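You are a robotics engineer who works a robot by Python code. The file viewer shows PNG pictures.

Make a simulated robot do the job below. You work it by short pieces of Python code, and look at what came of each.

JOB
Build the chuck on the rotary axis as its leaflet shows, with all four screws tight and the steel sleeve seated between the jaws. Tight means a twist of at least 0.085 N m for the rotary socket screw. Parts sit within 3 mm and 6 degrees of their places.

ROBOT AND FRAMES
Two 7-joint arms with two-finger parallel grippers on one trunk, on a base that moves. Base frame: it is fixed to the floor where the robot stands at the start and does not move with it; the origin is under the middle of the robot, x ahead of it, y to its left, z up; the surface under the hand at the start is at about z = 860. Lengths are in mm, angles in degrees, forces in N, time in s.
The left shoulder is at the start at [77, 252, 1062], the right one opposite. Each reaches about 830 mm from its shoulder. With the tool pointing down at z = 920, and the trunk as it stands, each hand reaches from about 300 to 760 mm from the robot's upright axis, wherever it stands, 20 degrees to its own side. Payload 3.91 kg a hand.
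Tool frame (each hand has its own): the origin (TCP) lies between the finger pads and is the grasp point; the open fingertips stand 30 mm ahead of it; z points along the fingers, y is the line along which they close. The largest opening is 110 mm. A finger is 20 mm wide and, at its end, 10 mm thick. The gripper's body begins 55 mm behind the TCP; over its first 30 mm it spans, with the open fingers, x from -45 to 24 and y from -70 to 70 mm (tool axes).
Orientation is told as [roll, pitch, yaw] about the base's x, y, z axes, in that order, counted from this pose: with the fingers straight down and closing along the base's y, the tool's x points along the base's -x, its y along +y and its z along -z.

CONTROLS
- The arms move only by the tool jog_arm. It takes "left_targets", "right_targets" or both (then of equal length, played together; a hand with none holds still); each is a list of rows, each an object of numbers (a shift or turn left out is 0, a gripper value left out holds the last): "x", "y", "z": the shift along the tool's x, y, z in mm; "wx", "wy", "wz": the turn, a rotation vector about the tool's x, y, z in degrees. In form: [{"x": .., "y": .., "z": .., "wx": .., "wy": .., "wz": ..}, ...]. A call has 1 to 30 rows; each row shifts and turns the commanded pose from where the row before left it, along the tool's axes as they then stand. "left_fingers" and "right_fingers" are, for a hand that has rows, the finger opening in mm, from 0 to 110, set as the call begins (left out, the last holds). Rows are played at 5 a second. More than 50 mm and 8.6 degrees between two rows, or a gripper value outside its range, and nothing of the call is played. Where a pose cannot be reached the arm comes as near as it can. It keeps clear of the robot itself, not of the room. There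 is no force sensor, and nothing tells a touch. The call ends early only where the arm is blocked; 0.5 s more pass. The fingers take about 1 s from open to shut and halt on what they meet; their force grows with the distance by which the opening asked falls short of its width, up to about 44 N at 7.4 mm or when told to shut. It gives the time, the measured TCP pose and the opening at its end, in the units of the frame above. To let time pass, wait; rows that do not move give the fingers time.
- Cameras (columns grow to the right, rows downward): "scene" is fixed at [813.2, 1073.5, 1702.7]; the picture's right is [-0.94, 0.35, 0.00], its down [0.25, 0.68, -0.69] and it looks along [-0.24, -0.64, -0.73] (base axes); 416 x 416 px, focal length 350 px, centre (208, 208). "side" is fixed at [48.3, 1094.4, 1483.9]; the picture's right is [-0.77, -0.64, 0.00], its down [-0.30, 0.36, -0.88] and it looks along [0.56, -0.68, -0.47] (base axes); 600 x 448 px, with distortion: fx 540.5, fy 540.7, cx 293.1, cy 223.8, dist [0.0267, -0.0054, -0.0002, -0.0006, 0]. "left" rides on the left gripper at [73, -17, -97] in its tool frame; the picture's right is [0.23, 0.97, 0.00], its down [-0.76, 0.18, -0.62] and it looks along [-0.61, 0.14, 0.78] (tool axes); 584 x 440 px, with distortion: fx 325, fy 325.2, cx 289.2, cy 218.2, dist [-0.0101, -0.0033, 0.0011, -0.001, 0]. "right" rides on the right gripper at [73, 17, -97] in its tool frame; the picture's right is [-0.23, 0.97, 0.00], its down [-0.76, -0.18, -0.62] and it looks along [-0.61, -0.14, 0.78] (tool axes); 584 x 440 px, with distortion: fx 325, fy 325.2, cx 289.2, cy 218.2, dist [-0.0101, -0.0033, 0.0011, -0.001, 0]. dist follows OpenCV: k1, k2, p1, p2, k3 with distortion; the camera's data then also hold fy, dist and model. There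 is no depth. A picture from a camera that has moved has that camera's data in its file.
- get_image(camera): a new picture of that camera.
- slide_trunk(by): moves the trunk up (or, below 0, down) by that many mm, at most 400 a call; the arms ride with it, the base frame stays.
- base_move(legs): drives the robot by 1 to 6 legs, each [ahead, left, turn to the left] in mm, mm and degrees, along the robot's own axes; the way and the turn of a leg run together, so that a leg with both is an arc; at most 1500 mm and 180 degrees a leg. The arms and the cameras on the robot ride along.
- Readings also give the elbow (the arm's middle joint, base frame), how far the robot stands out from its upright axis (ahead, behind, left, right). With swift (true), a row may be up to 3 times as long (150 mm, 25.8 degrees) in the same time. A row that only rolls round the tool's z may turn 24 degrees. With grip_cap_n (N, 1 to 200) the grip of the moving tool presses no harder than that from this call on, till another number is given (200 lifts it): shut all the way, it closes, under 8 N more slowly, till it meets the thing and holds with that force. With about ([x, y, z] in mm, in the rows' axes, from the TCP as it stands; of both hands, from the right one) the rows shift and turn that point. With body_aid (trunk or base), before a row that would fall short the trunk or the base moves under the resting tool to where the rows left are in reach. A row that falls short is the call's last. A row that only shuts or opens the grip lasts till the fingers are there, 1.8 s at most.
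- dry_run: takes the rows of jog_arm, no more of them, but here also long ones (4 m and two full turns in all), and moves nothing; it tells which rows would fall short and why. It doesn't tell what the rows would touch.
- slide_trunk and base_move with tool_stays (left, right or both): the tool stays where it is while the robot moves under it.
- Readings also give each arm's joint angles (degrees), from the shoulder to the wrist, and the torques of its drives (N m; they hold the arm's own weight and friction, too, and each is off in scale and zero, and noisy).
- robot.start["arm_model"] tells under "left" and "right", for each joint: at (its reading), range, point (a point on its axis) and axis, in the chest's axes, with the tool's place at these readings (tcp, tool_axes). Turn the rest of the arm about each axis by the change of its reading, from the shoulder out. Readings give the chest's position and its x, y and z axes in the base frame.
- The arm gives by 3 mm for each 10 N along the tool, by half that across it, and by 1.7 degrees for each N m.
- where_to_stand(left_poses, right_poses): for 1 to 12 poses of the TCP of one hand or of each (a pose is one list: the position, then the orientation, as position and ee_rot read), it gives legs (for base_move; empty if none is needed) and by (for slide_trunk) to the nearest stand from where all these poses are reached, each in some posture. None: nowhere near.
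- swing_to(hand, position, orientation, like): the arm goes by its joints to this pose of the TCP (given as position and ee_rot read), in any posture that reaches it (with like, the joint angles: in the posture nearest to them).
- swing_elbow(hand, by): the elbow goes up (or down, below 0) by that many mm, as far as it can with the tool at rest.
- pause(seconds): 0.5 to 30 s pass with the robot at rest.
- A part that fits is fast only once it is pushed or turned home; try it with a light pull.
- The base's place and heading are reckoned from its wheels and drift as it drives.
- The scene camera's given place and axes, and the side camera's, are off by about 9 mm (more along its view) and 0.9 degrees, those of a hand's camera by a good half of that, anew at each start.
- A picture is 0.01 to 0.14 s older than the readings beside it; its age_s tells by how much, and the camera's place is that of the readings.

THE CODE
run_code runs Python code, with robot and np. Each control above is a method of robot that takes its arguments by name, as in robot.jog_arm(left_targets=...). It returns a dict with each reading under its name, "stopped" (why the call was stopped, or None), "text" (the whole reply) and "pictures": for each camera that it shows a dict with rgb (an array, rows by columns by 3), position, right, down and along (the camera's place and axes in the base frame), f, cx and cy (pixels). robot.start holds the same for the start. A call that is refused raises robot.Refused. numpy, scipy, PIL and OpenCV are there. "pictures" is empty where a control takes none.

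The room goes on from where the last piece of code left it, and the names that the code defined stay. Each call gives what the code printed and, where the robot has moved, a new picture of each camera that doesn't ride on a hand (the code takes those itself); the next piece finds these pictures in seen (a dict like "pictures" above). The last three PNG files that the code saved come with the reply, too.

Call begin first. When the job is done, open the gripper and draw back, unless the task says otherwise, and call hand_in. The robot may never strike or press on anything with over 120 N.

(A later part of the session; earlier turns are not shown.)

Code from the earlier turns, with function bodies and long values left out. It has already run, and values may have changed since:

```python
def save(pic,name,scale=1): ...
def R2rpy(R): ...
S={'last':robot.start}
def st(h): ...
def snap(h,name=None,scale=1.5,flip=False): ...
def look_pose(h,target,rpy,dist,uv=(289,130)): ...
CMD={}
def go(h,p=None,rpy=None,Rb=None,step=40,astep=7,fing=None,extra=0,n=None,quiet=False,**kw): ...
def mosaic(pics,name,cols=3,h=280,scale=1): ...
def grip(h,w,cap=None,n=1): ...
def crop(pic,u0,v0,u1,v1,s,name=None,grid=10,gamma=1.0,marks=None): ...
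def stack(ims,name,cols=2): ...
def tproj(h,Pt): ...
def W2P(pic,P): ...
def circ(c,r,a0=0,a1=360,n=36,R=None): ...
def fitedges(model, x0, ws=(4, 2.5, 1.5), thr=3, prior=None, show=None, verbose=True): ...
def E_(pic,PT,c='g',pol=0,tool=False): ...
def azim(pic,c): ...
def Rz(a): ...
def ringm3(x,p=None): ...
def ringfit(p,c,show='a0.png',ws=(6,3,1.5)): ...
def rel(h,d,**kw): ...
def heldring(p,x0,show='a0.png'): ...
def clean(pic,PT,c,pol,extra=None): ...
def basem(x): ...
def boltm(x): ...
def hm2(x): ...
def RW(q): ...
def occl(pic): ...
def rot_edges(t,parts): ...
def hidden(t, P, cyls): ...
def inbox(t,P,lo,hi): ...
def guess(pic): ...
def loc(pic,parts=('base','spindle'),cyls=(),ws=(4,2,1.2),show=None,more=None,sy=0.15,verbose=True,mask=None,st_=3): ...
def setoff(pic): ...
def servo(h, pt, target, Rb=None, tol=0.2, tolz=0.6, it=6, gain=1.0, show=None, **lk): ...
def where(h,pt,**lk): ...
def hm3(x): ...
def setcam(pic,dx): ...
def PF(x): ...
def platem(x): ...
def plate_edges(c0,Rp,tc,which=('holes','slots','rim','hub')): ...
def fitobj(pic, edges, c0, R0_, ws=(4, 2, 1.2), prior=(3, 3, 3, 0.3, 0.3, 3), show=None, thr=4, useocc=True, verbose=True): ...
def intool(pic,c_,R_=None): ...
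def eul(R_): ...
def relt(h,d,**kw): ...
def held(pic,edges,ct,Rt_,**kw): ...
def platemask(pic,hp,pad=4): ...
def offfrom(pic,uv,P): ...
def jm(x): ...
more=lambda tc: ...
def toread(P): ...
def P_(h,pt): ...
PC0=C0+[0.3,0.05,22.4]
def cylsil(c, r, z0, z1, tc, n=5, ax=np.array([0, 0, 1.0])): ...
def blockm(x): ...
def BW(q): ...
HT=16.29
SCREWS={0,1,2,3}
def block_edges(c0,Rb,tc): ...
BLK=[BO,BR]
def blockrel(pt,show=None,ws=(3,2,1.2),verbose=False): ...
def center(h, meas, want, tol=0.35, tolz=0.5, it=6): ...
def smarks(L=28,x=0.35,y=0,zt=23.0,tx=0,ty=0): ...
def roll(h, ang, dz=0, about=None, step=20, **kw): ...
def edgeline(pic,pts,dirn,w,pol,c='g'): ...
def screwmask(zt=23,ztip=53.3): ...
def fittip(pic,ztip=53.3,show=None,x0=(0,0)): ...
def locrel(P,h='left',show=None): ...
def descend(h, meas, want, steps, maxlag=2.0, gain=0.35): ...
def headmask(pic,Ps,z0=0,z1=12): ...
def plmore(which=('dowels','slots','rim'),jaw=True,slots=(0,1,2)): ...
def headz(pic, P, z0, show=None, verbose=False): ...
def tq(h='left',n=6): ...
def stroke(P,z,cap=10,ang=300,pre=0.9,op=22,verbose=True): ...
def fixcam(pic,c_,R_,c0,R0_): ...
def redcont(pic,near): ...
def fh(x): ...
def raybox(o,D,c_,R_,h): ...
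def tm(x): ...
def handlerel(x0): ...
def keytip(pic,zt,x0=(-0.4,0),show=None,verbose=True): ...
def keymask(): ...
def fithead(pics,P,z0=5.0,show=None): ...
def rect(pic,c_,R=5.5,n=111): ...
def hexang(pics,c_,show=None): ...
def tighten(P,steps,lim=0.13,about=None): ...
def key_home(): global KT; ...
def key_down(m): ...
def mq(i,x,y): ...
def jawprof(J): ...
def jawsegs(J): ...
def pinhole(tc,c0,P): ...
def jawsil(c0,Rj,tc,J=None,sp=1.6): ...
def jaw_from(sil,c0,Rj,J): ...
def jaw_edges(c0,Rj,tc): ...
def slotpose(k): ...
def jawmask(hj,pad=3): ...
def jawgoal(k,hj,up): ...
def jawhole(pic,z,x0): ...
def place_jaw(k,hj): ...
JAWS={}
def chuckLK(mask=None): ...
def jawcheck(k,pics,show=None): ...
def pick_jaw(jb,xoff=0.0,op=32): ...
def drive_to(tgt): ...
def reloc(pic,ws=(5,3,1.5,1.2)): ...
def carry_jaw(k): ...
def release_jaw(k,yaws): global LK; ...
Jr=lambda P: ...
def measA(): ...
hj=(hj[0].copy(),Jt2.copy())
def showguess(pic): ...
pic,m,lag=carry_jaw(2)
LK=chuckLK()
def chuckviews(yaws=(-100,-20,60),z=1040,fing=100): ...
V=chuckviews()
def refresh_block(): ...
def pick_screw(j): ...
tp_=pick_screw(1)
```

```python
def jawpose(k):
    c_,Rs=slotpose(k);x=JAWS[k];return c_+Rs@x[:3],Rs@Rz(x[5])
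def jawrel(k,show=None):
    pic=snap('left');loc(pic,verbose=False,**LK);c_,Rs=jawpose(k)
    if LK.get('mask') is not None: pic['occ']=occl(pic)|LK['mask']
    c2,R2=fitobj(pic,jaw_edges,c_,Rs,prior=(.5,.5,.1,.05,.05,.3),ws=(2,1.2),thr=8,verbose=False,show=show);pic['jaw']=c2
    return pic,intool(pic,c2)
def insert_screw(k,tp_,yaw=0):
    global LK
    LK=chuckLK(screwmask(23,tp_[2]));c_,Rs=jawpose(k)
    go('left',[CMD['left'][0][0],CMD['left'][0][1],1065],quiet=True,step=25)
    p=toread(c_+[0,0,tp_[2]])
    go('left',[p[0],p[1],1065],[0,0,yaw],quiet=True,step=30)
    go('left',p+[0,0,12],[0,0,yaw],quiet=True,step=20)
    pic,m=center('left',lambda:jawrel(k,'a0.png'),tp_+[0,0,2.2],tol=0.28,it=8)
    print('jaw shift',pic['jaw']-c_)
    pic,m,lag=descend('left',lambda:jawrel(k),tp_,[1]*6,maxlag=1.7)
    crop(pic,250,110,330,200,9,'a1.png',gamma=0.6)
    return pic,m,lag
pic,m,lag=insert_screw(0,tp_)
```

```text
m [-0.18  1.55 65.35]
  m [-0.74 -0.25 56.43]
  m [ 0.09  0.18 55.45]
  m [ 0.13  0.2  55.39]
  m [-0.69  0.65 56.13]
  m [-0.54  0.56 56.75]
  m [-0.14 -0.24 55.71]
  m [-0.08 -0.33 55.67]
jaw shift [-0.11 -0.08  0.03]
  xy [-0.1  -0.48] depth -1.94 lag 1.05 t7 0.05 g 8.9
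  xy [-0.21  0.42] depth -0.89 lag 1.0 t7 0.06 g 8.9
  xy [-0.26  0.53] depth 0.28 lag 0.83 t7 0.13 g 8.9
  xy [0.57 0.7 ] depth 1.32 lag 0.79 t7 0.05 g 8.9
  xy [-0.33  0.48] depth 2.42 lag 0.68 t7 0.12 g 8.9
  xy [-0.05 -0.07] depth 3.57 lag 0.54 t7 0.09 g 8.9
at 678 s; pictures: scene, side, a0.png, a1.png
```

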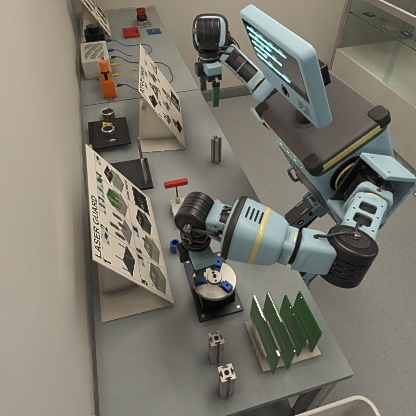

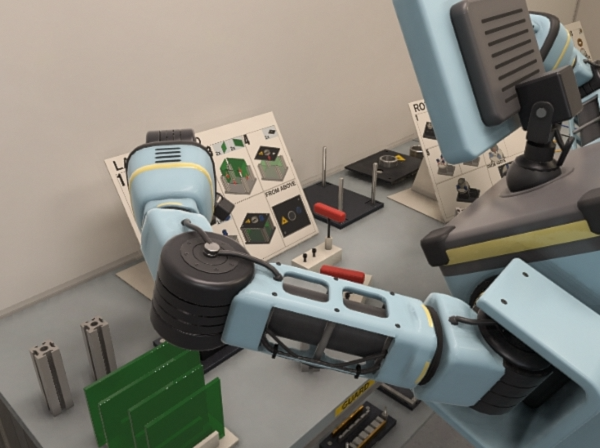

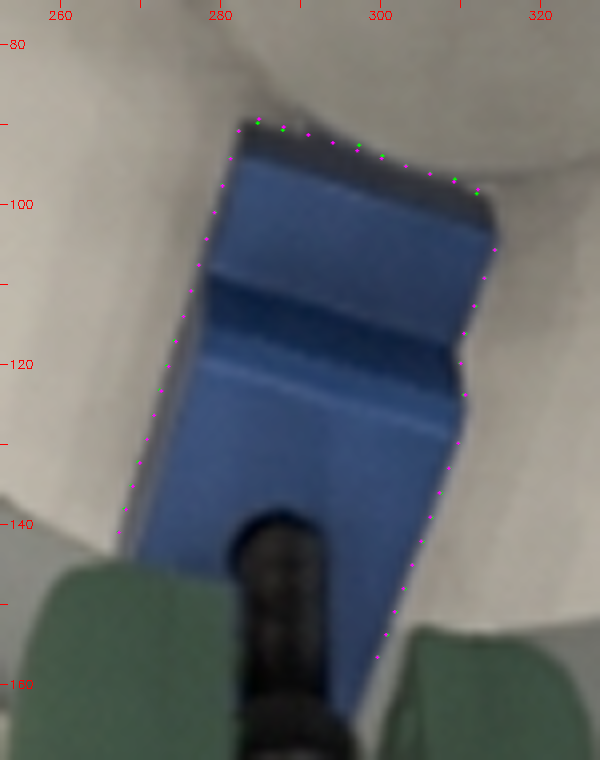

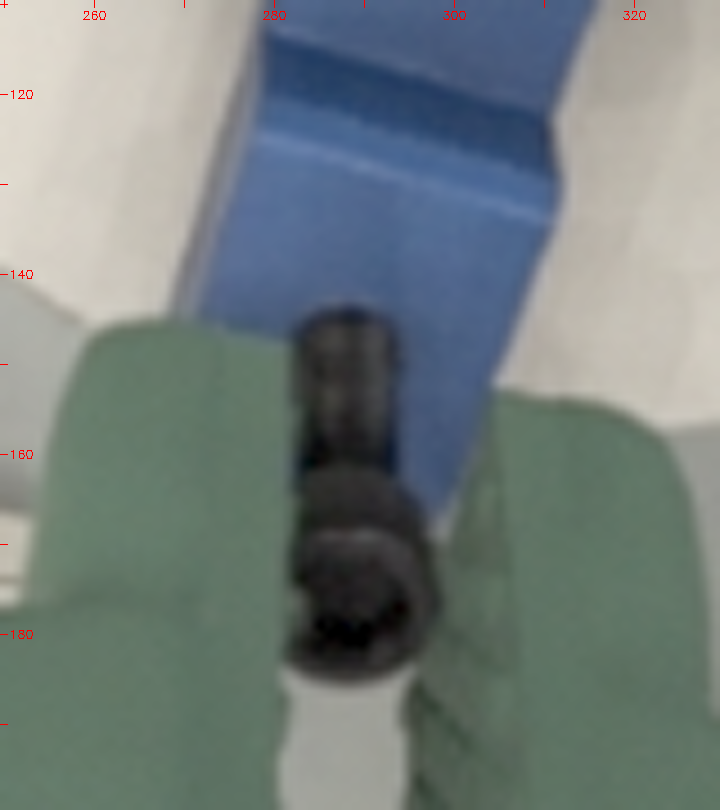

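```python
def seat_screw(k,tp_):
    global LK
    A_=slotpose(k)[0]+[0,0,-0.15]
    pic,m=locrel(A_);d0=tp_[2]-m[2]
    pic,m,lag=descend('left',lambda:locrel(A_),tp_,[(17-d0)/4]*4,maxlag=2.0,gain=0.5)
    if lag>2: return None
    pic,m,lag=descend('left',lambda:locrel(A_),tp_,[1]*6,maxlag=1.4,gain=0.4)
    print('jaw shift',slotpose(k)[1].T@(jawrel(k)[0]['jaw']-slotpose(k)[0]))
    grip('left',22,n=2)
    relt('left',[0,0,-6],quiet=True)
    LK=chuckLK()
    pic,m=locrel(A_);z=headz(pic,A_,9.3,show='a0.png');print('head',z);return z
z=seat_screw(0,tp_)
```

```text
xy [-0.56 -0.05] depth 6.09 lag 0.92 t7 0.14 g 8.9
  xy [0.46 0.62] depth 9.48 lag 0.85 t7 0.05 g 8.9
  xy [-0.57  0.32] depth 12.87 lag 0.78 t7 0.1 g 8.9
  xy [-0.07 -0.64] depth 16.39 lag 0.58 t7 0.05 g 8.9
  xy [-0.1  -0.68] depth 16.37 lag 1.02 t7 0.09 g 8.9
  xy [ 0.87 -0.35] depth 17.4 lag 0.99 t7 0.06 g 8.9
  xy [0.62 0.29] depth 19.06 lag 0.33 t7 0.05 g 8.9
  xy [0.47 0.13] depth 20.02 lag 0.37 t7 0.04 g 8.9
  xy [ 0.14 -0.02] depth 21.18 lag 0.21 t7 0.0 g 8.9
  xy [0.16 0.01] depth 21.21 lag 1.18 t7 0.01 g 8.9
jaw shift [ 0.05 -0.32 -0.27]
head 6.412473612449381
at 687 s; pictures: scene, side, a0.png
```

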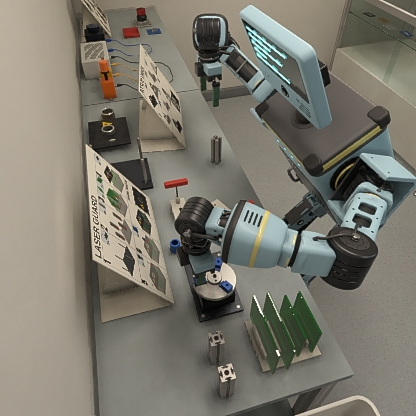

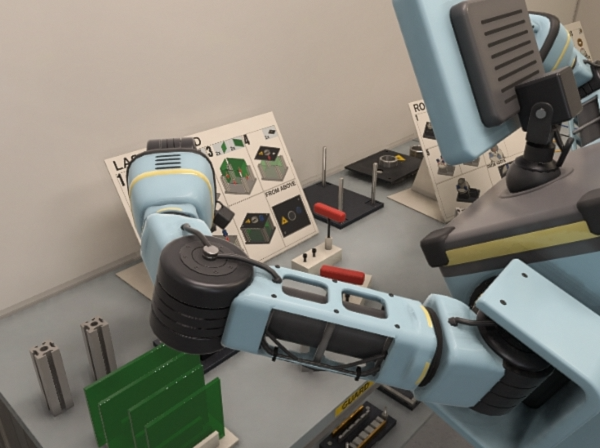

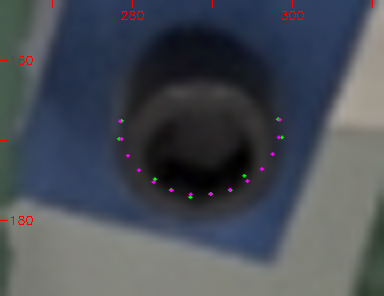

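```python
def headz(pic,P,z0,show=None,verbose=False):
    A=azim(pic,P)
    x=fitedges(lambda x:[E_(pic,circ(np.array(P)+[x[1],x[2],x[0]],4.68,A+95,A+265,14),'b',1)],[z0,0,0],ws=(2.5,1.5,1.2),prior=[5,.1,.1],show=show,verbose=verbose)
    return x[0]
def centerq(*a,**k):
    import io,contextlib
    with contextlib.redirect_stdout(io.StringIO()) as f_: out=center(*a,**k)
    if 'STOPPED' in f_.getvalue(): print(f_.getvalue())
    return out
def stroke(P,z,cap=10,ang=300,pre=0.9,op=22):
    pic,m0=centerq('left',lambda:locrel(P),[0.1,0.05,30+max(2.2,z-4.6)],tol=0.55,tolz=0.5,it=5)
    g=grip('left',0,cap=cap);G=[g]
    relt('left',[0,0,pre*0.6],quiet=True)
    for k in range(5):
        r=roll('left',ang/5,step=15);G.append(r['left_grip_width'])
        if r.get('bad'): break
        if k==1: relt('left',[0,0,pre*0.4],quiet=True)
    pic,m=locrel(P)
    grip('left',op,n=2,cap=30)
    pe=snap('left');loc(pe,verbose=False,**LK);ze=headz(pe,P,z-0.7)
    relt('left',[0,0,-3],quiet=True)
    roll('left',-ang,step=23)
    pic,m2=locrel(P);z2=headz(pic,P,z-0.7)
    print('start',m0,'g',G,'end',m,'z',round(ze,2),round(z2,2),'J7',S['last']['left_joint angles'][6])
    u,v=W2P(pe,np.array(P)+[0,0,z2-2])[0].astype(int)
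    return (z2+ze)/2,crop(pe,u-20,v-20,u+20,v+20,10,gamma=0.5),np.ptp(G)
def windup():
    a_=158-S['last']['left_joint angles'][6];roll('left',-a_,step=23);print('J7',S['last']['left_joint angles'][6])
A0=slotpose(0)[0]+[0,0,-0.15]
pic,m=locrel(A0);z=headz(pic,A0,9.5);print(z)
windup()
ims=[]
for k in range(2):
    z,im,dg=stroke(A0,z);ims.append(im)
stack(ims,'a0.png',3)
```

```text
9.508722153539653
J7 156.8
start [-0.43  0.24 35.19] g [9.0, 9.0, 9.0, 9.0, 9.0, 9.0] end [-0.24  0.04 34.18] z 8.85 8.83 J7 156.1
start [-0.07  0.52 34.7 ] g [9.1, 9.0, 9.0, 9.0, 9.0, 9.0] end [ 0.07 -0.04 33.54] z 8.07 8.27 J7 156.5
at 715 s; pictures: scene, side, a0.png
```

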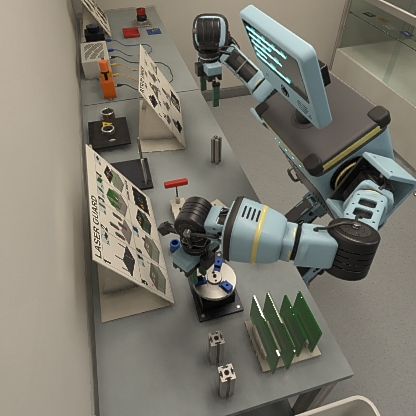

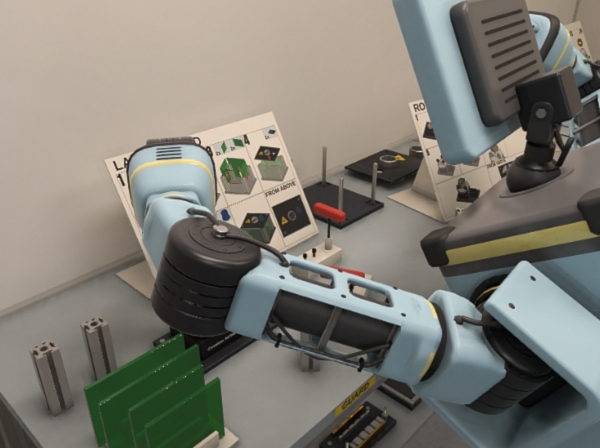

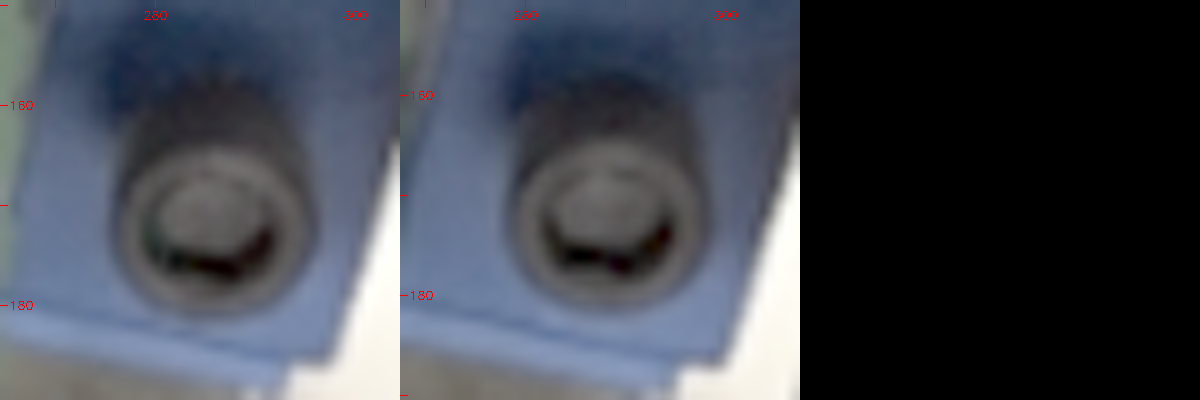

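```python
def rundown(P,z,nmax=5):
    ims=[]
    for k in range(nmax):
        z0=z;z,im,dg=stroke(P,z);ims.append(im)
        if z<6.0 and (dg>0.45 or z0-z<0.4): break
        if z0-z<0.25: print('no advance');break
    stack(ims,'a0.png',4);return z
z=rundown(A0,z)
```

```text
start [ 0.   -0.07 33.72] g [8.9, 8.9, 8.9, 8.9, 8.9, 8.9] end [ 0.09 -0.08 32.76] z 7.41 7.05 J7 157.5
start [ 0.41 -0.73 32.94] g [9.0, 9.0, 9.0, 9.0, 9.0, 9.0] end [ 0.45 -0.   32.19] z 6.43 6.19 J7 158.7
start [ 0.64  0.21 32.31] g [9.1, 9.1, 9.0, 8.9, 8.6, 8.8] end [ 0.59 -0.12 31.71] z 5.87 5.52 J7 159.6
at 758 s; pictures: scene, side, a0.png
```

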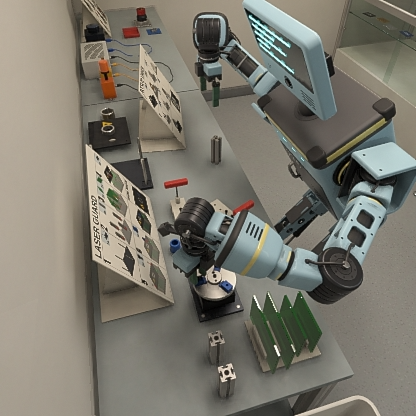

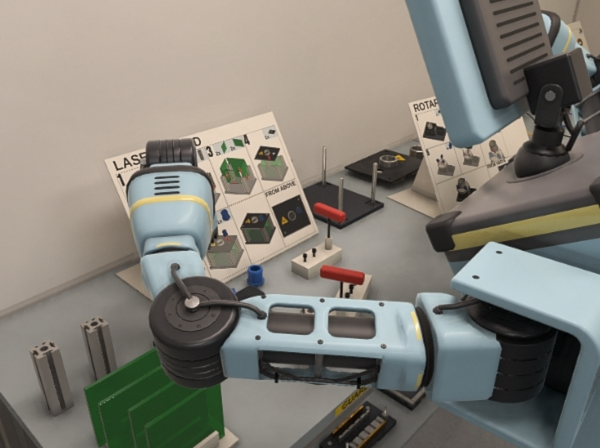

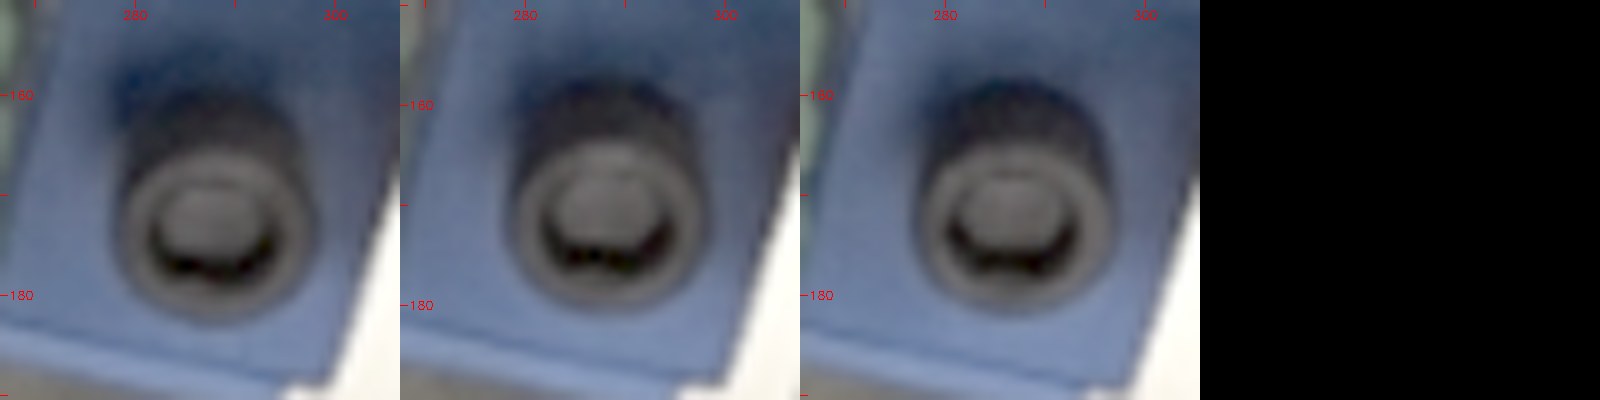

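```python
HEAD={}
def headviews(k):
    A_=slotpose(k)[0]+[0,0,-0.15]
    relt('left',[0,0,-3],quiet=True,fing=60,extra=2);V=[]
    for i in range(6):
        pic=snap('left');loc(pic,verbose=False,**LK);V.append(pic)
        if i<5: roll('left',50,step=23)
    def m(x):
        out=[]
        for p in V:
            A=azim(p,A_);out.append(E_(p,circ([x[0],x[1],A_[2]+x[2]],4.7,A+95,A+265,12),'b',1))
        return out
    x=fitedges(m,[A_[0],A_[1],5.4],ws=(2.5,1.5));c_=np.array([x[0],x[1],A_[2]+x[2]+0.3])
    print('off axis',slotpose(k)[1].T@(c_-A_));hx=hexang(V,c_);print(hx,[float(hexang([p],c_)[0][0]) for p in V])
    JAWS[k]=jawcheck(k,V)
    HEAD[k]=(c_,hx[0][0],V)
    ims=[]
    for p in V:
        u,v=W2P(p,c_-[0,0,1])[0].astype(int);ims.append(crop(p,u-16,v-16,u+16,v+16,9,gamma=0.45,grid=0))
    stack(ims,'a1.png',6);print([round(float(R2rpy(p['true'][1])[2]),1) for p in V])
    roll('left',-100,step=23)
headviews(0)
tp_=pick_screw(2);print(tp_,S['last']['left_grip_width'])
```

```text
fit [672.43 602.82   5.49] n 66 med 0.14 inl 1.0
off axis [-0.04  0.01  5.79]
[(np.float64(36.8), np.float64(1.4)), (np.float64(35.3), np.float64(1.08)), (np.float64(32.9), np.float64(0.35))] [40.1, 31.7, 27.8, 41.7, 40.3, 37.8]
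fit [ 0.28 -0.17 -0.32 -0.23  0.19  0.24] n 285 med 0.1 inl 0.94
[117.8, 67.3, 17.4, -32.6, -82.4, -132.5]
fit [-0.19  0.37  0.14  0.01 -0.   -0.1 ] n 69 med 0.1 inl 1.0
[518.4  312.92 888.3 ] [ -0.    -0.01 108.98]
  m [ 1.52  0.78 49.88]
  m [-0.61  0.05 34.98]
  m [-0.61  0.05 34.97]
  m [ 0.38 -0.75 21.91]
  m [ 0.03  0.53 23.45]
  m [-0.02  0.46 23.53]
  m [-0.06  0.38 23.51]
grip 9.2 [-0.11  0.29 22.84]
fit [-0.21  0.26  2.75] n 19 med 0.01 inl 1.0
[-0.21  0.26 53.64] 9.1
at 776 s; pictures: scene, side, a1.png, a0.png
```

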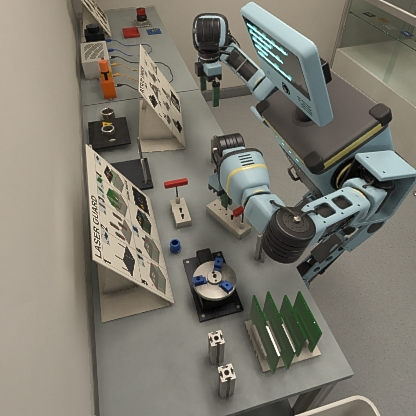

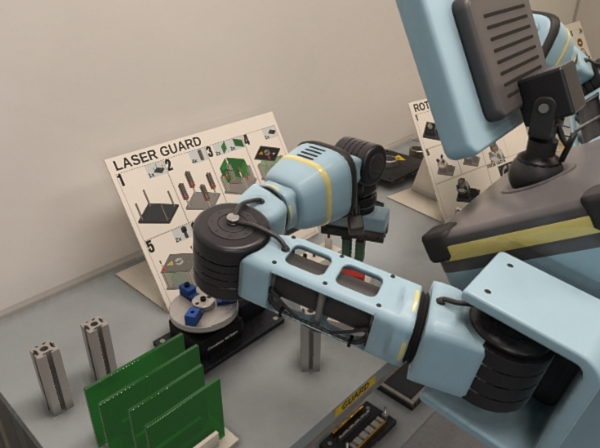

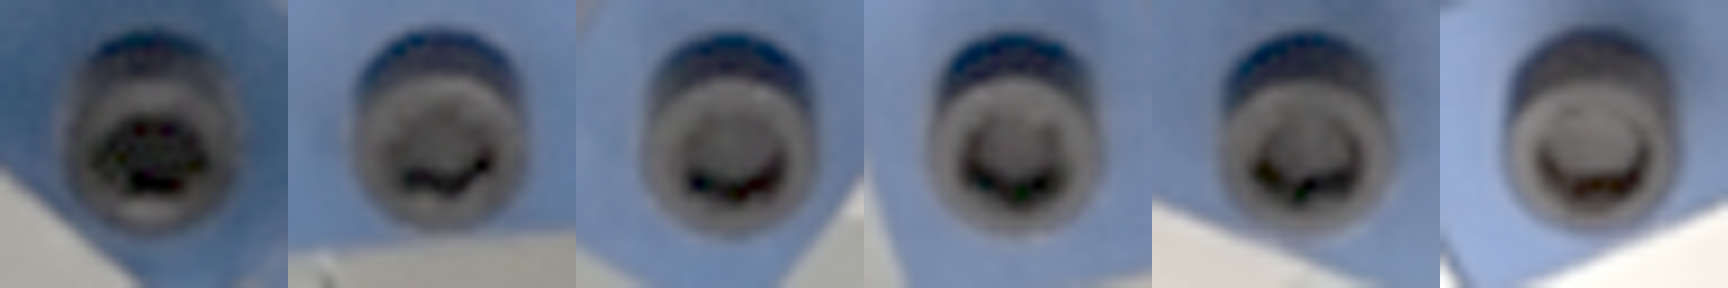

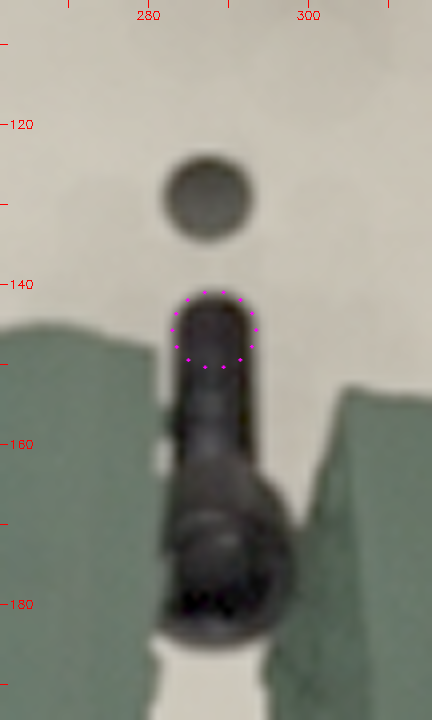

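```python
import inspect
print(tp_)
print(st('left') if 'st' in globals() else None)
```

```text
[-0.21  0.26 53.64]
left [500.7, 366.3, 961.3] [0.0, -0.1, -70.5] grip 9.1 J [132.2, 22.1, -85.3, 114.8, 102.2, -93.7, 23.2] t 776.0
None
at 776 s; pictures: none, as the robot has not moved
```

```python
pic,m,lag=insert_screw(1,tp_)
print(m,lag);st('left')
```

```text
m [-0.88  1.77 65.47]
  m [-1.22  0.2  56.1 ]
  m [ 0.3   0.77 56.29]
  m [ 0.33  0.73 56.3 ]
  m [-0.18 -0.34 55.41]
  m [ 0.07 -0.29 55.68]
  m [-1.37  0.33 55.59]
  m [-0.3   0.72 55.79]
jaw shift [ 0.04 -0.12 -0.01]
  xy [ 0.14 -0.11] depth -1.05 lag -0.1 t7 0.05 g 9.1
  xy [ 0.17 -0.47] depth 0.06 lag -0.21 t7 0.09 g 9.1
  xy [ 0.11 -0.45] depth 1.23 lag -0.38 t7 0.08 g 9.1
  xy [-0.32  0.56] depth 2.35 lag -0.5 t7 0.05 g 9.1
  xy [0.54 0.65] depth 2.43 lag 0.42 t7 0.11 g 9.1
  xy [ 0.94 -0.29] depth 3.6 lag 0.25 t7 0.04 g 9.1
[ 0.74 -0.03 50.04] 0.24760278031672556
left [618.1, 646.8, 1005.4] [0.3, 0.0, 0.5] grip 9.1 J [140.2, 55.3, -92.6, 98.2, 101.9, -100.9, 44.3] t 788.1
at 788 s; pictures: scene, side, a0.png, a1.png
```

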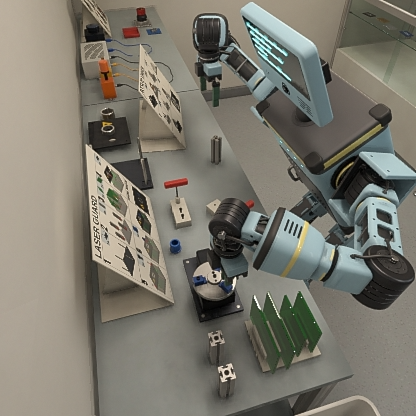

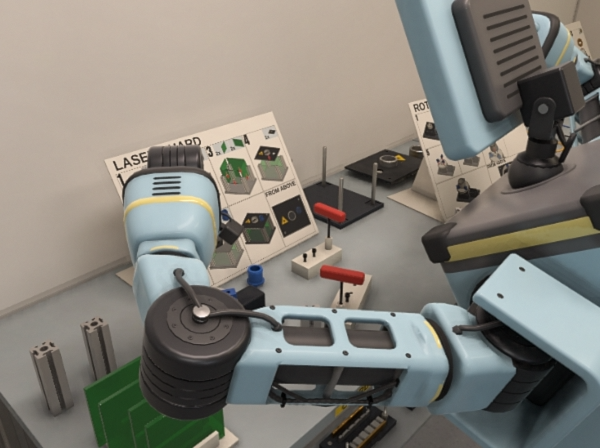

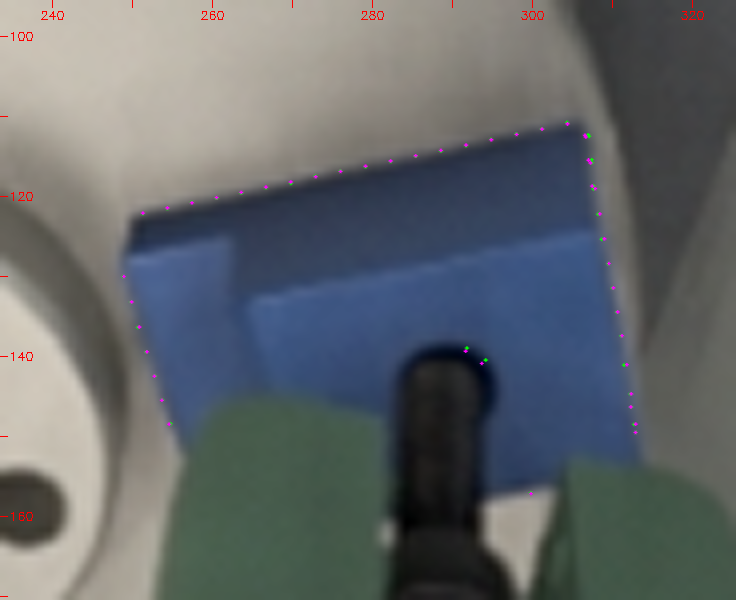

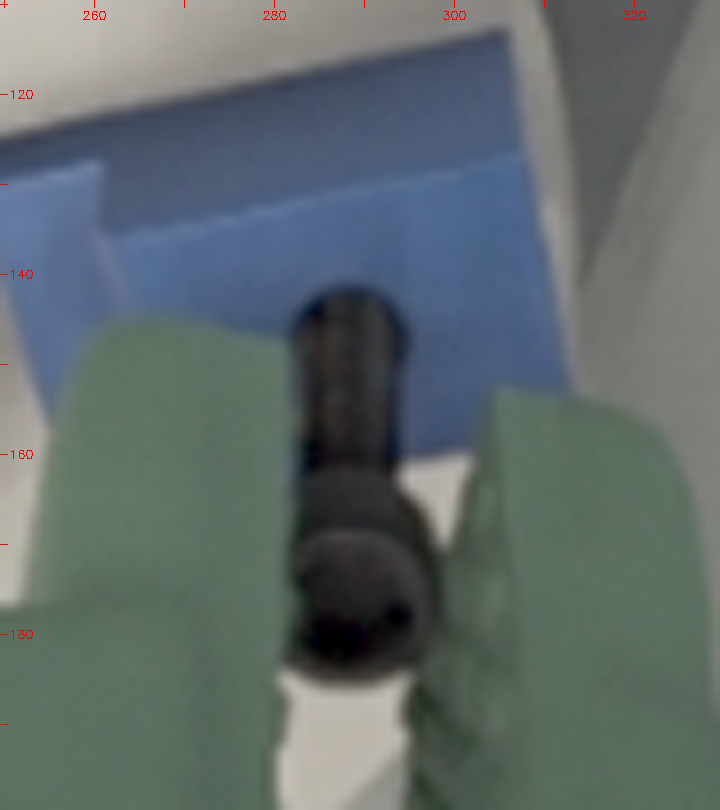

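```python
z=seat_screw(1,tp_);print(z);st('left')
```

```text
xy [-0.35  0.33] depth 6.32 lag 0.67 t7 0.1 g 9.1
  xy [-0.28  0.43] depth 9.89 lag 0.43 t7 0.08 g 9.1
  xy [-0.22  0.17] depth 13.4 lag 0.26 t7 0.07 g 9.1
  xy [ 0.21 -0.91] depth 16.59 lag 0.4 t7 0.06 g 9.1
  xy [-0.05 -0.19] depth 17.86 lag -0.29 t7 0.11 g 9.1
  xy [-0.03  0.07] depth 18.8 lag -0.23 t7 0.1 g 9.1
  xy [-0.09  0.04] depth 19.79 lag -0.22 t7 0.08 g 9.1
  xy [-0.04  0.04] depth 20.95 lag -0.38 t7 0.06 g 9.1
  xy [ 0.08 -0.21] depth 21.54 lag 0.03 t7 -0.01 g 9.1
  xy [ 0.1  -0.21] depth 21.56 lag 1.01 t7 0.07 g 9.1
jaw shift [-0.22 -0.05 -0.2 ]
head 9.60156565358564
9.60156565358564
left [615.7, 645.2, 993.2] [0.2, -0.1, 0.5] grip 21.7 J [139.6, 56.0, -94.0, 99.4, 101.3, -99.0, 44.5] t 797.3
at 797 s; pictures: scene, side, a0.png
```

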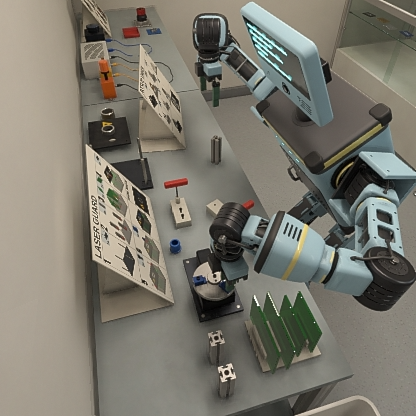

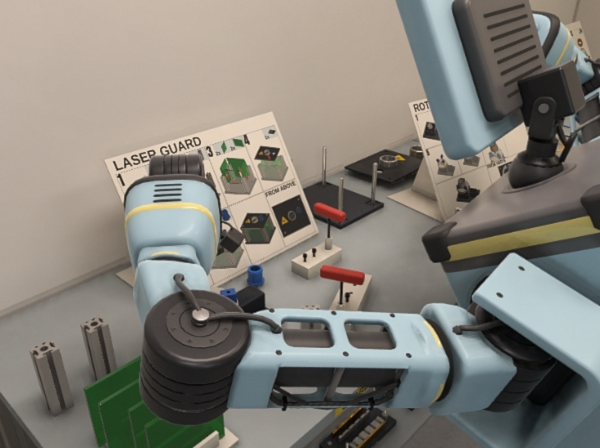

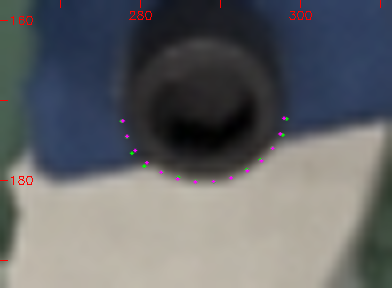

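```python
A=slotpose(1)[0]+[0,0,-0.15]
windup()
z=rundown(A,9.55,nmax=6);print(z);st('left')
```

```text
J7 157.5
start [ 0.21 -0.08 34.84] g [9.0, 9.0, 9.0, 9.0, 9.0, 9.0] end [ 0.19 -0.02 33.69] z 8.6 8.62 J7 158.8
start [ 0.22  0.92 34.28] g [8.9, 8.9, 8.8, 8.8, 8.8, 8.8] end [ 0.37 -0.01 33.05] z 7.94 7.74 J7 158.9
start [ 0.58 -0.32 33.03] g [8.7, 8.4, 8.4, 8.4, 8.4, 8.4] end [ 0.68  0.02 32.35] z 7.11 6.88 J7 159.1
start [-0.32  0.56 32.05] g [8.6, 8.6, 8.6, 8.6, 8.6, 8.6] end [-0.26  0.03 31.03] z 6.52 6.28 J7 158.9
start [ 0.48 -0.4  32.02] g [8.6, 8.5, 8.5, 8.5, 8.5, 8.7] end [-0.28 -0.01 31.19] z 5.82 5.39 J7 159.2
start [ 0.64  0.58 31.9 ] g [8.9, 8.8, 8.7, 8.6, 8.8, 8.8] end [-0.22 -0.02 30.86] z 5.79 5.43 J7 159.1
5.608921962553416
left [617.0, 646.4, 989.7] [0.0, -0.2, 114.2] grip 22.6 J [117.8, 54.9, -70.0, 99.8, 91.3, -107.8, 159.1] t 881.1
at 881 s; pictures: scene, side, a0.png
```

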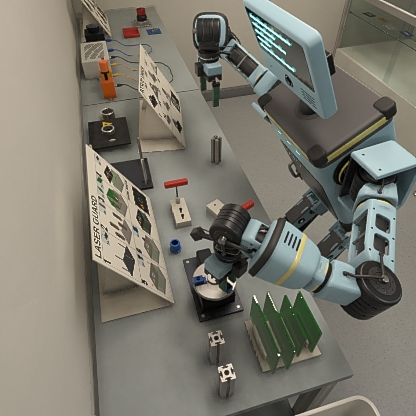

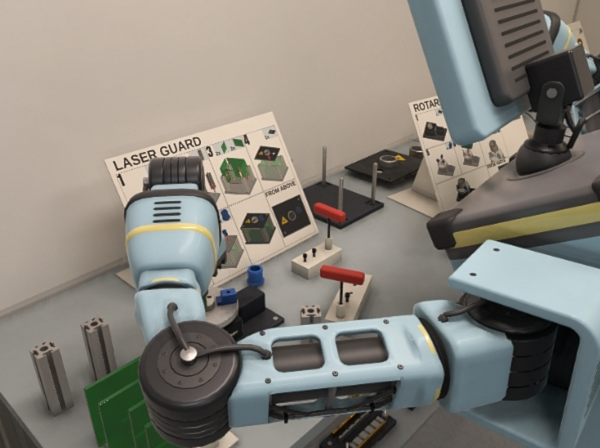

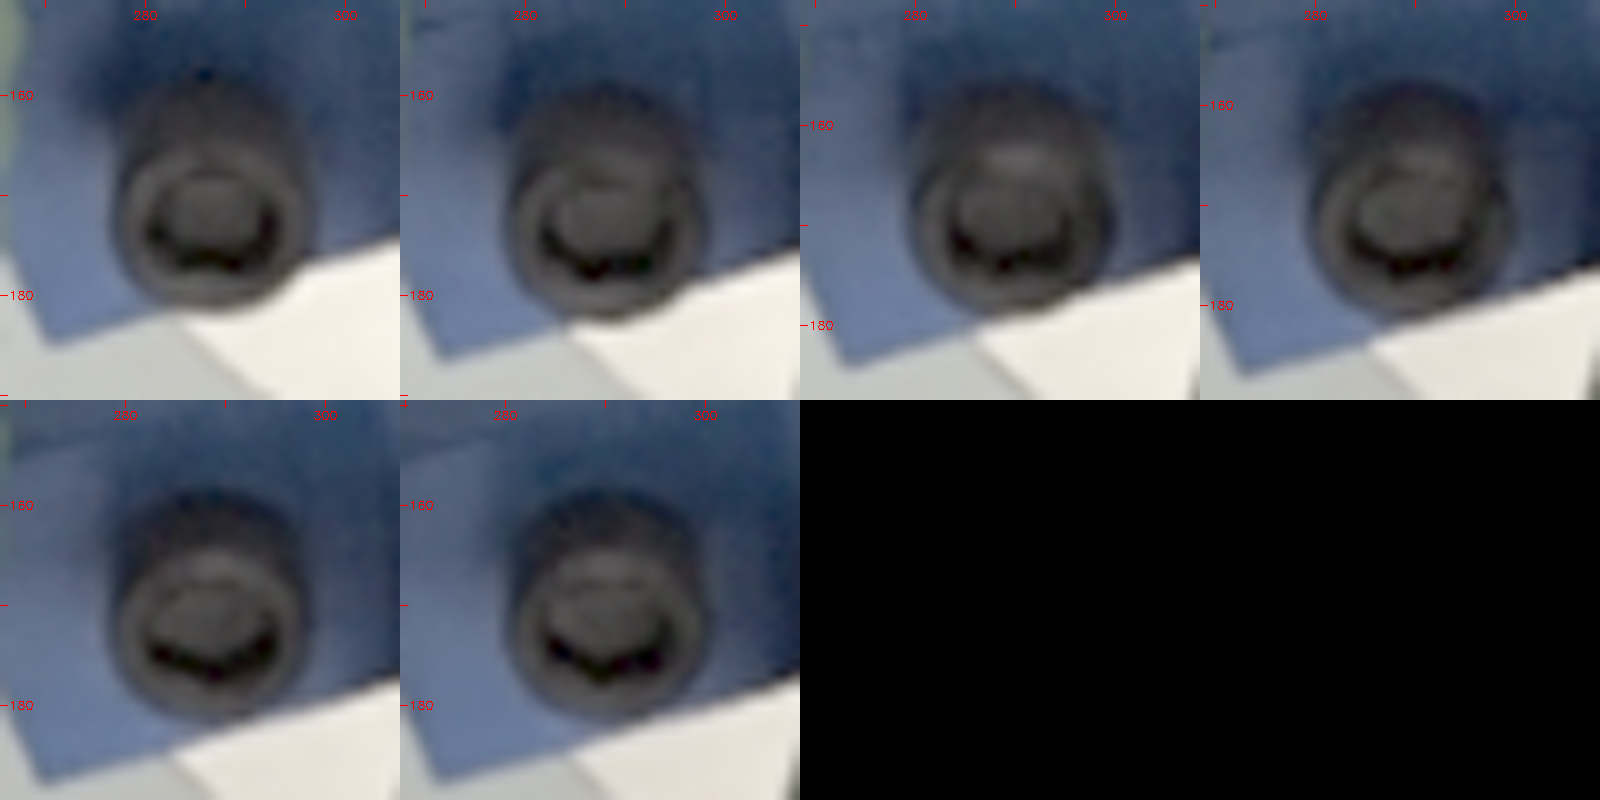

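```python
headviews(1);print(HEAD[1][:2]);st('left')
tp_=pick_screw(3);print(tp_);st('left')
```

```text
fit [611.21 644.59   5.37] n 67 med 0.15 inl 0.97
off axis [-0.06  0.    5.67]
[(np.float64(55.2), np.float64(1.25)), (np.float64(52.2), np.float64(0.58)), (np.float64(42.4), np.float64(0.31))] [50.8, 49.0, 60.0, 0.2, 52.4, 4.5]
fit [-0.05 -0.04 -0.42 -0.25  0.34 -0.49] n 303 med 0.18 inl 0.93
[114.2, 63.9, 13.9, -36.2, -86.2, -136.1]
(array([611.21, 644.59, 961.17]), np.float64(55.2))
left [616.1, 647.5, 993.0] [0.0, -0.1, -35.7] grip 59.5 J [120.8, 55.4, -73.2, 99.6, 92.9, -106.6, 9.2] t 888.4
fit [-0.34 -0.64  0.18 -0.    0.    0.15] n 63 med 0.01 inl 1.0
[518.06 312.28 888.47] [  0.     0.   109.12]
  m [ 2.93  1.79 51.27]
  m [-0.89 -1.03 33.79]
  m [ 0.01 -0.14 33.88]
  m [ 0.   -0.14 33.89]
  m [ 1.01  0.5  23.74]
  m [-0.58  0.03 22.51]
  m [-0.62 -0.04 22.35]
  m [-0.63 -0.02 22.41]
grip 9.0 [-1.31 -0.39 30.41]
fit [ 68.16 -35.45  19.43] n 0 med nan inl nan
[ 68.16 -35.45  61.21]
left [491.2, 392.1, 961.6] [-0.2, -0.2, -70.7] grip 8.9 J [134.3, 27.0, -86.4, 119.4, 103.9, -92.3, 22.6] t 899.8
at 900 s; pictures: scene, side, a1.png, a0.png
```

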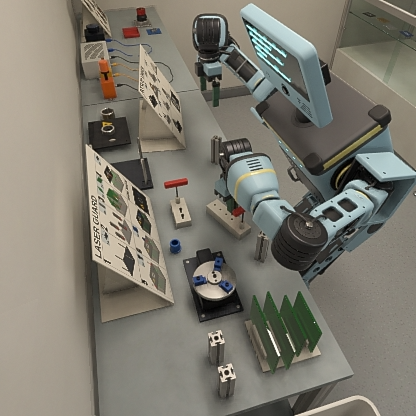

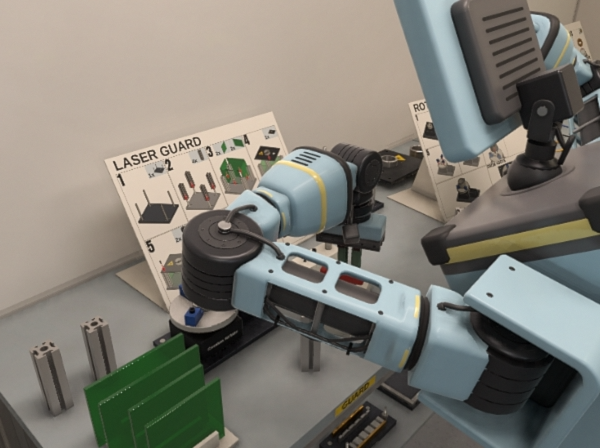

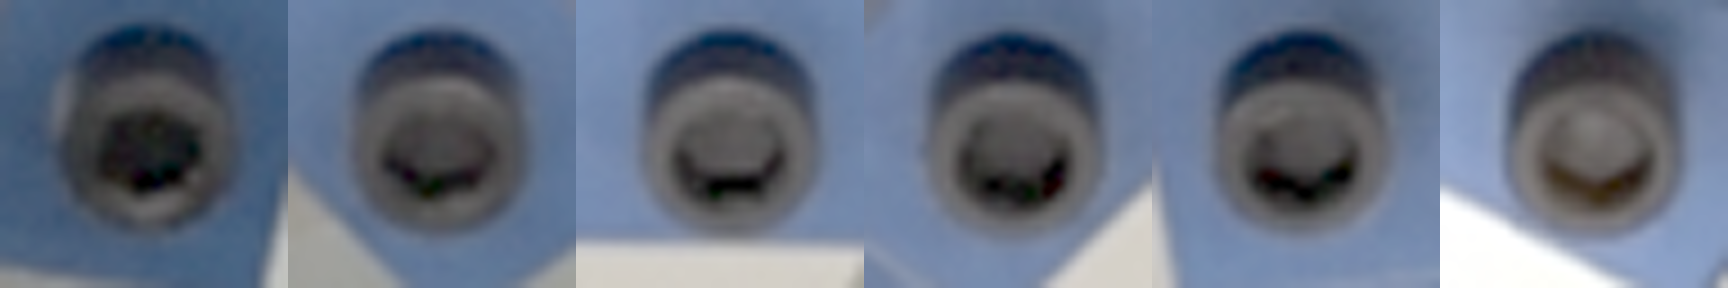

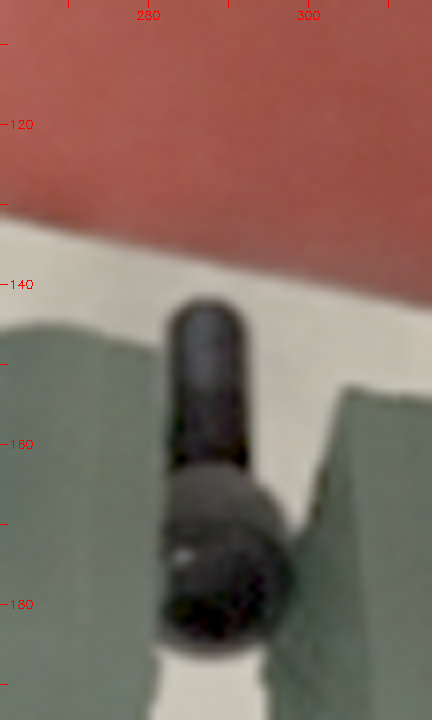

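```python
pic=snap('left','a1.png',scale=2)
zt=53.2;x=fittip(pic,zt);print(x)
crop(pic,262,105,316,195,8,'a0.png',gamma=0.5,marks=tproj('left',circ([x[0],x[1],zt],x[2],n=14)[0]))
```

```text
fit [-0.36 -0.03  2.66] n 19 med 0.07 inl 1.0
[-0.36 -0.03  2.66]
at 900 s; pictures: a1.png, a0.png
```

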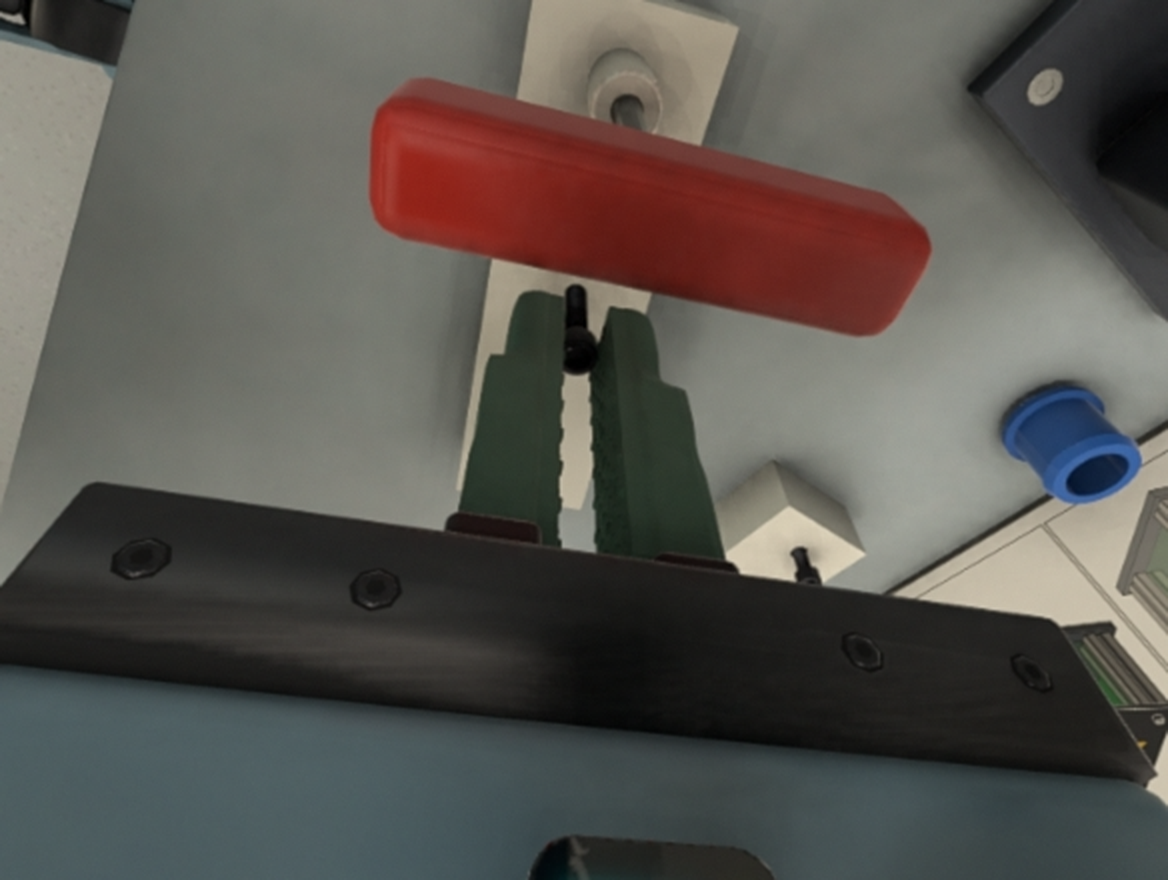

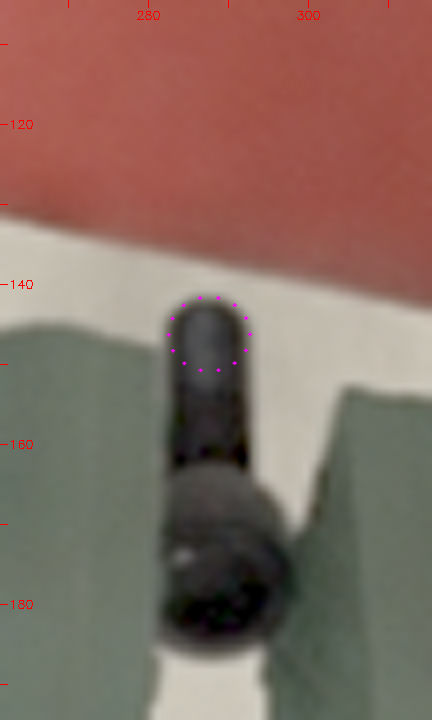

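```python
tp_=np.array([-0.36,-0.03,53.25])
pic,m,lag=insert_screw(2,tp_)
print(m,lag);st('left')
```

```text
m [ 0.17  0.84 66.95]
  m [-1.16  0.79 54.6 ]
  m [ 0.07  0.2  55.57]
  m [ 0.09  0.25 55.71]
  m [ 0.11  0.26 55.72]
  m [-0.86  0.01 54.81]
  m [ 0.   -0.28 55.52]
  m [-0.02 -0.49 55.05]
jaw shift [-0.05 -0.11 -0.02]
  xy [ 0.3  -0.54] depth -1.84 lag 1.03 t7 0.05 g 8.9
  xy [-1.    0.11] depth -0.8 lag 0.99 t7 0.07 g 8.9
  xy [-0.98  0.11] depth 0.24 lag 0.95 t7 0.06 g 8.9
  xy [-0.13 -0.31] depth 1.41 lag 0.78 t7 0.08 g 8.9
  xy [-0.12 -0.31] depth 2.46 lag 0.73 t7 0.13 g 8.9
  xy [ 0.47 -0.19] depth 3.98 lag 0.21 t7 0.13 g 8.9
[ 0.11 -0.22 49.27] 0.20820648989152346
left [610.6, 573.2, 1005.1] [0.0, -0.2, 0.2] grip 8.9 J [141.6, 47.8, -93.4, 101.2, 104.8, -98.1, 54.4] t 911.5
at 912 s; pictures: scene, side, a0.png, a1.png
```

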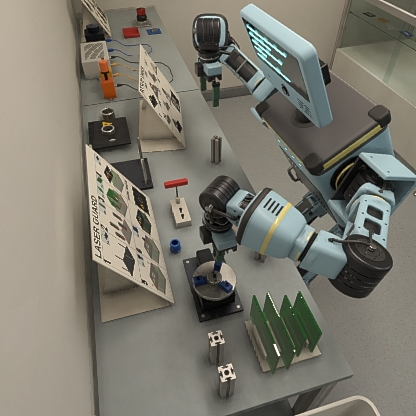

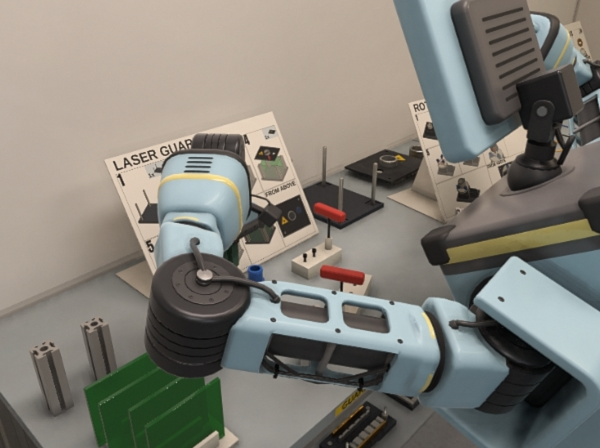

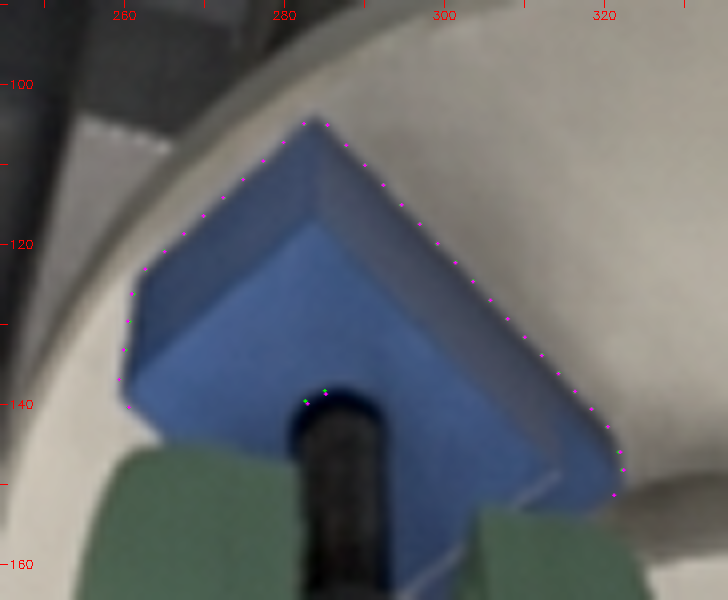

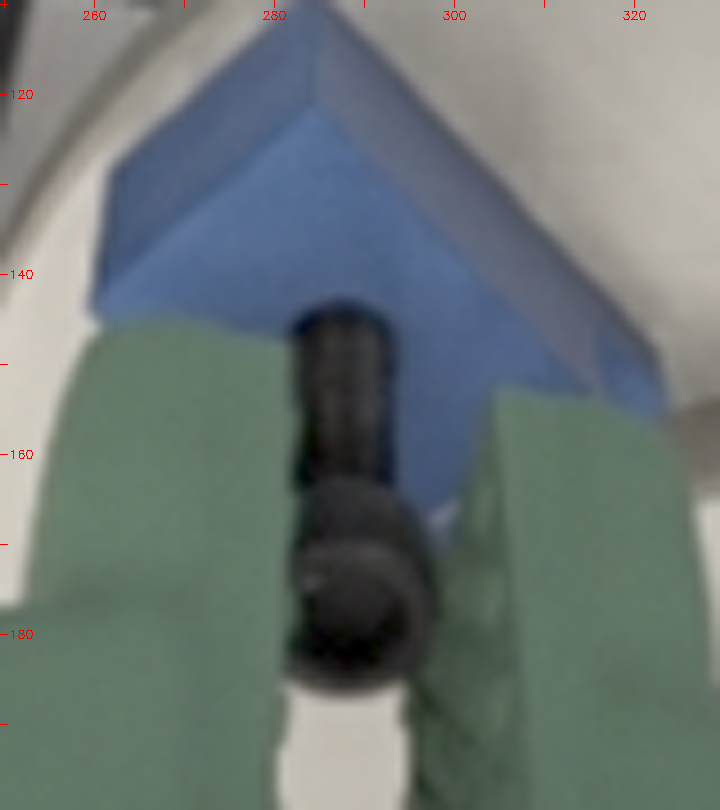

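```python
z=seat_screw(2,tp_);print(z);st('left')
```

```text
xy [-0.45  0.09] depth 6.95 lag 0.2 t7 0.08 g 8.9
  xy [-0.34  0.29] depth 9.77 lag 0.65 t7 0.07 g 8.9
  xy [0.46 0.62] depth 13.3 lag 0.4 t7 0.04 g 8.9
  xy [-0.39  0.53] depth 16.37 lag 0.6 t7 0.1 g 8.9
  xy [-0.07 -0.44] depth 17.66 lag -0.3 t7 0.03 g 8.9
  xy [-0.04 -0.5 ] depth 17.6 lag 0.76 t7 0.04 g 8.9
  xy [-0.12 -0.09] depth 19.6 lag -0.24 t7 0.09 g 9.0
  xy [-0.31  0.06] depth 21.15 lag -0.78 t7 0.1 g 9.0
  xy [-0.26  0.04] depth 21.2 lag 0.17 t7 0.04 g 8.9
  xy [-0.26  0.08] depth 21.17 lag 1.2 t7 0.06 g 8.9
jaw shift [-0.48  0.21 -0.04]
head 9.535784238401726
9.535784238401726
left [611.0, 571.9, 993.0] [0.0, 0.0, 0.5] grip 22.0 J [140.1, 47.9, -93.4, 101.9, 103.7, -97.2, 55.1] t 920.3
at 920 s; pictures: scene, side, a0.png
```

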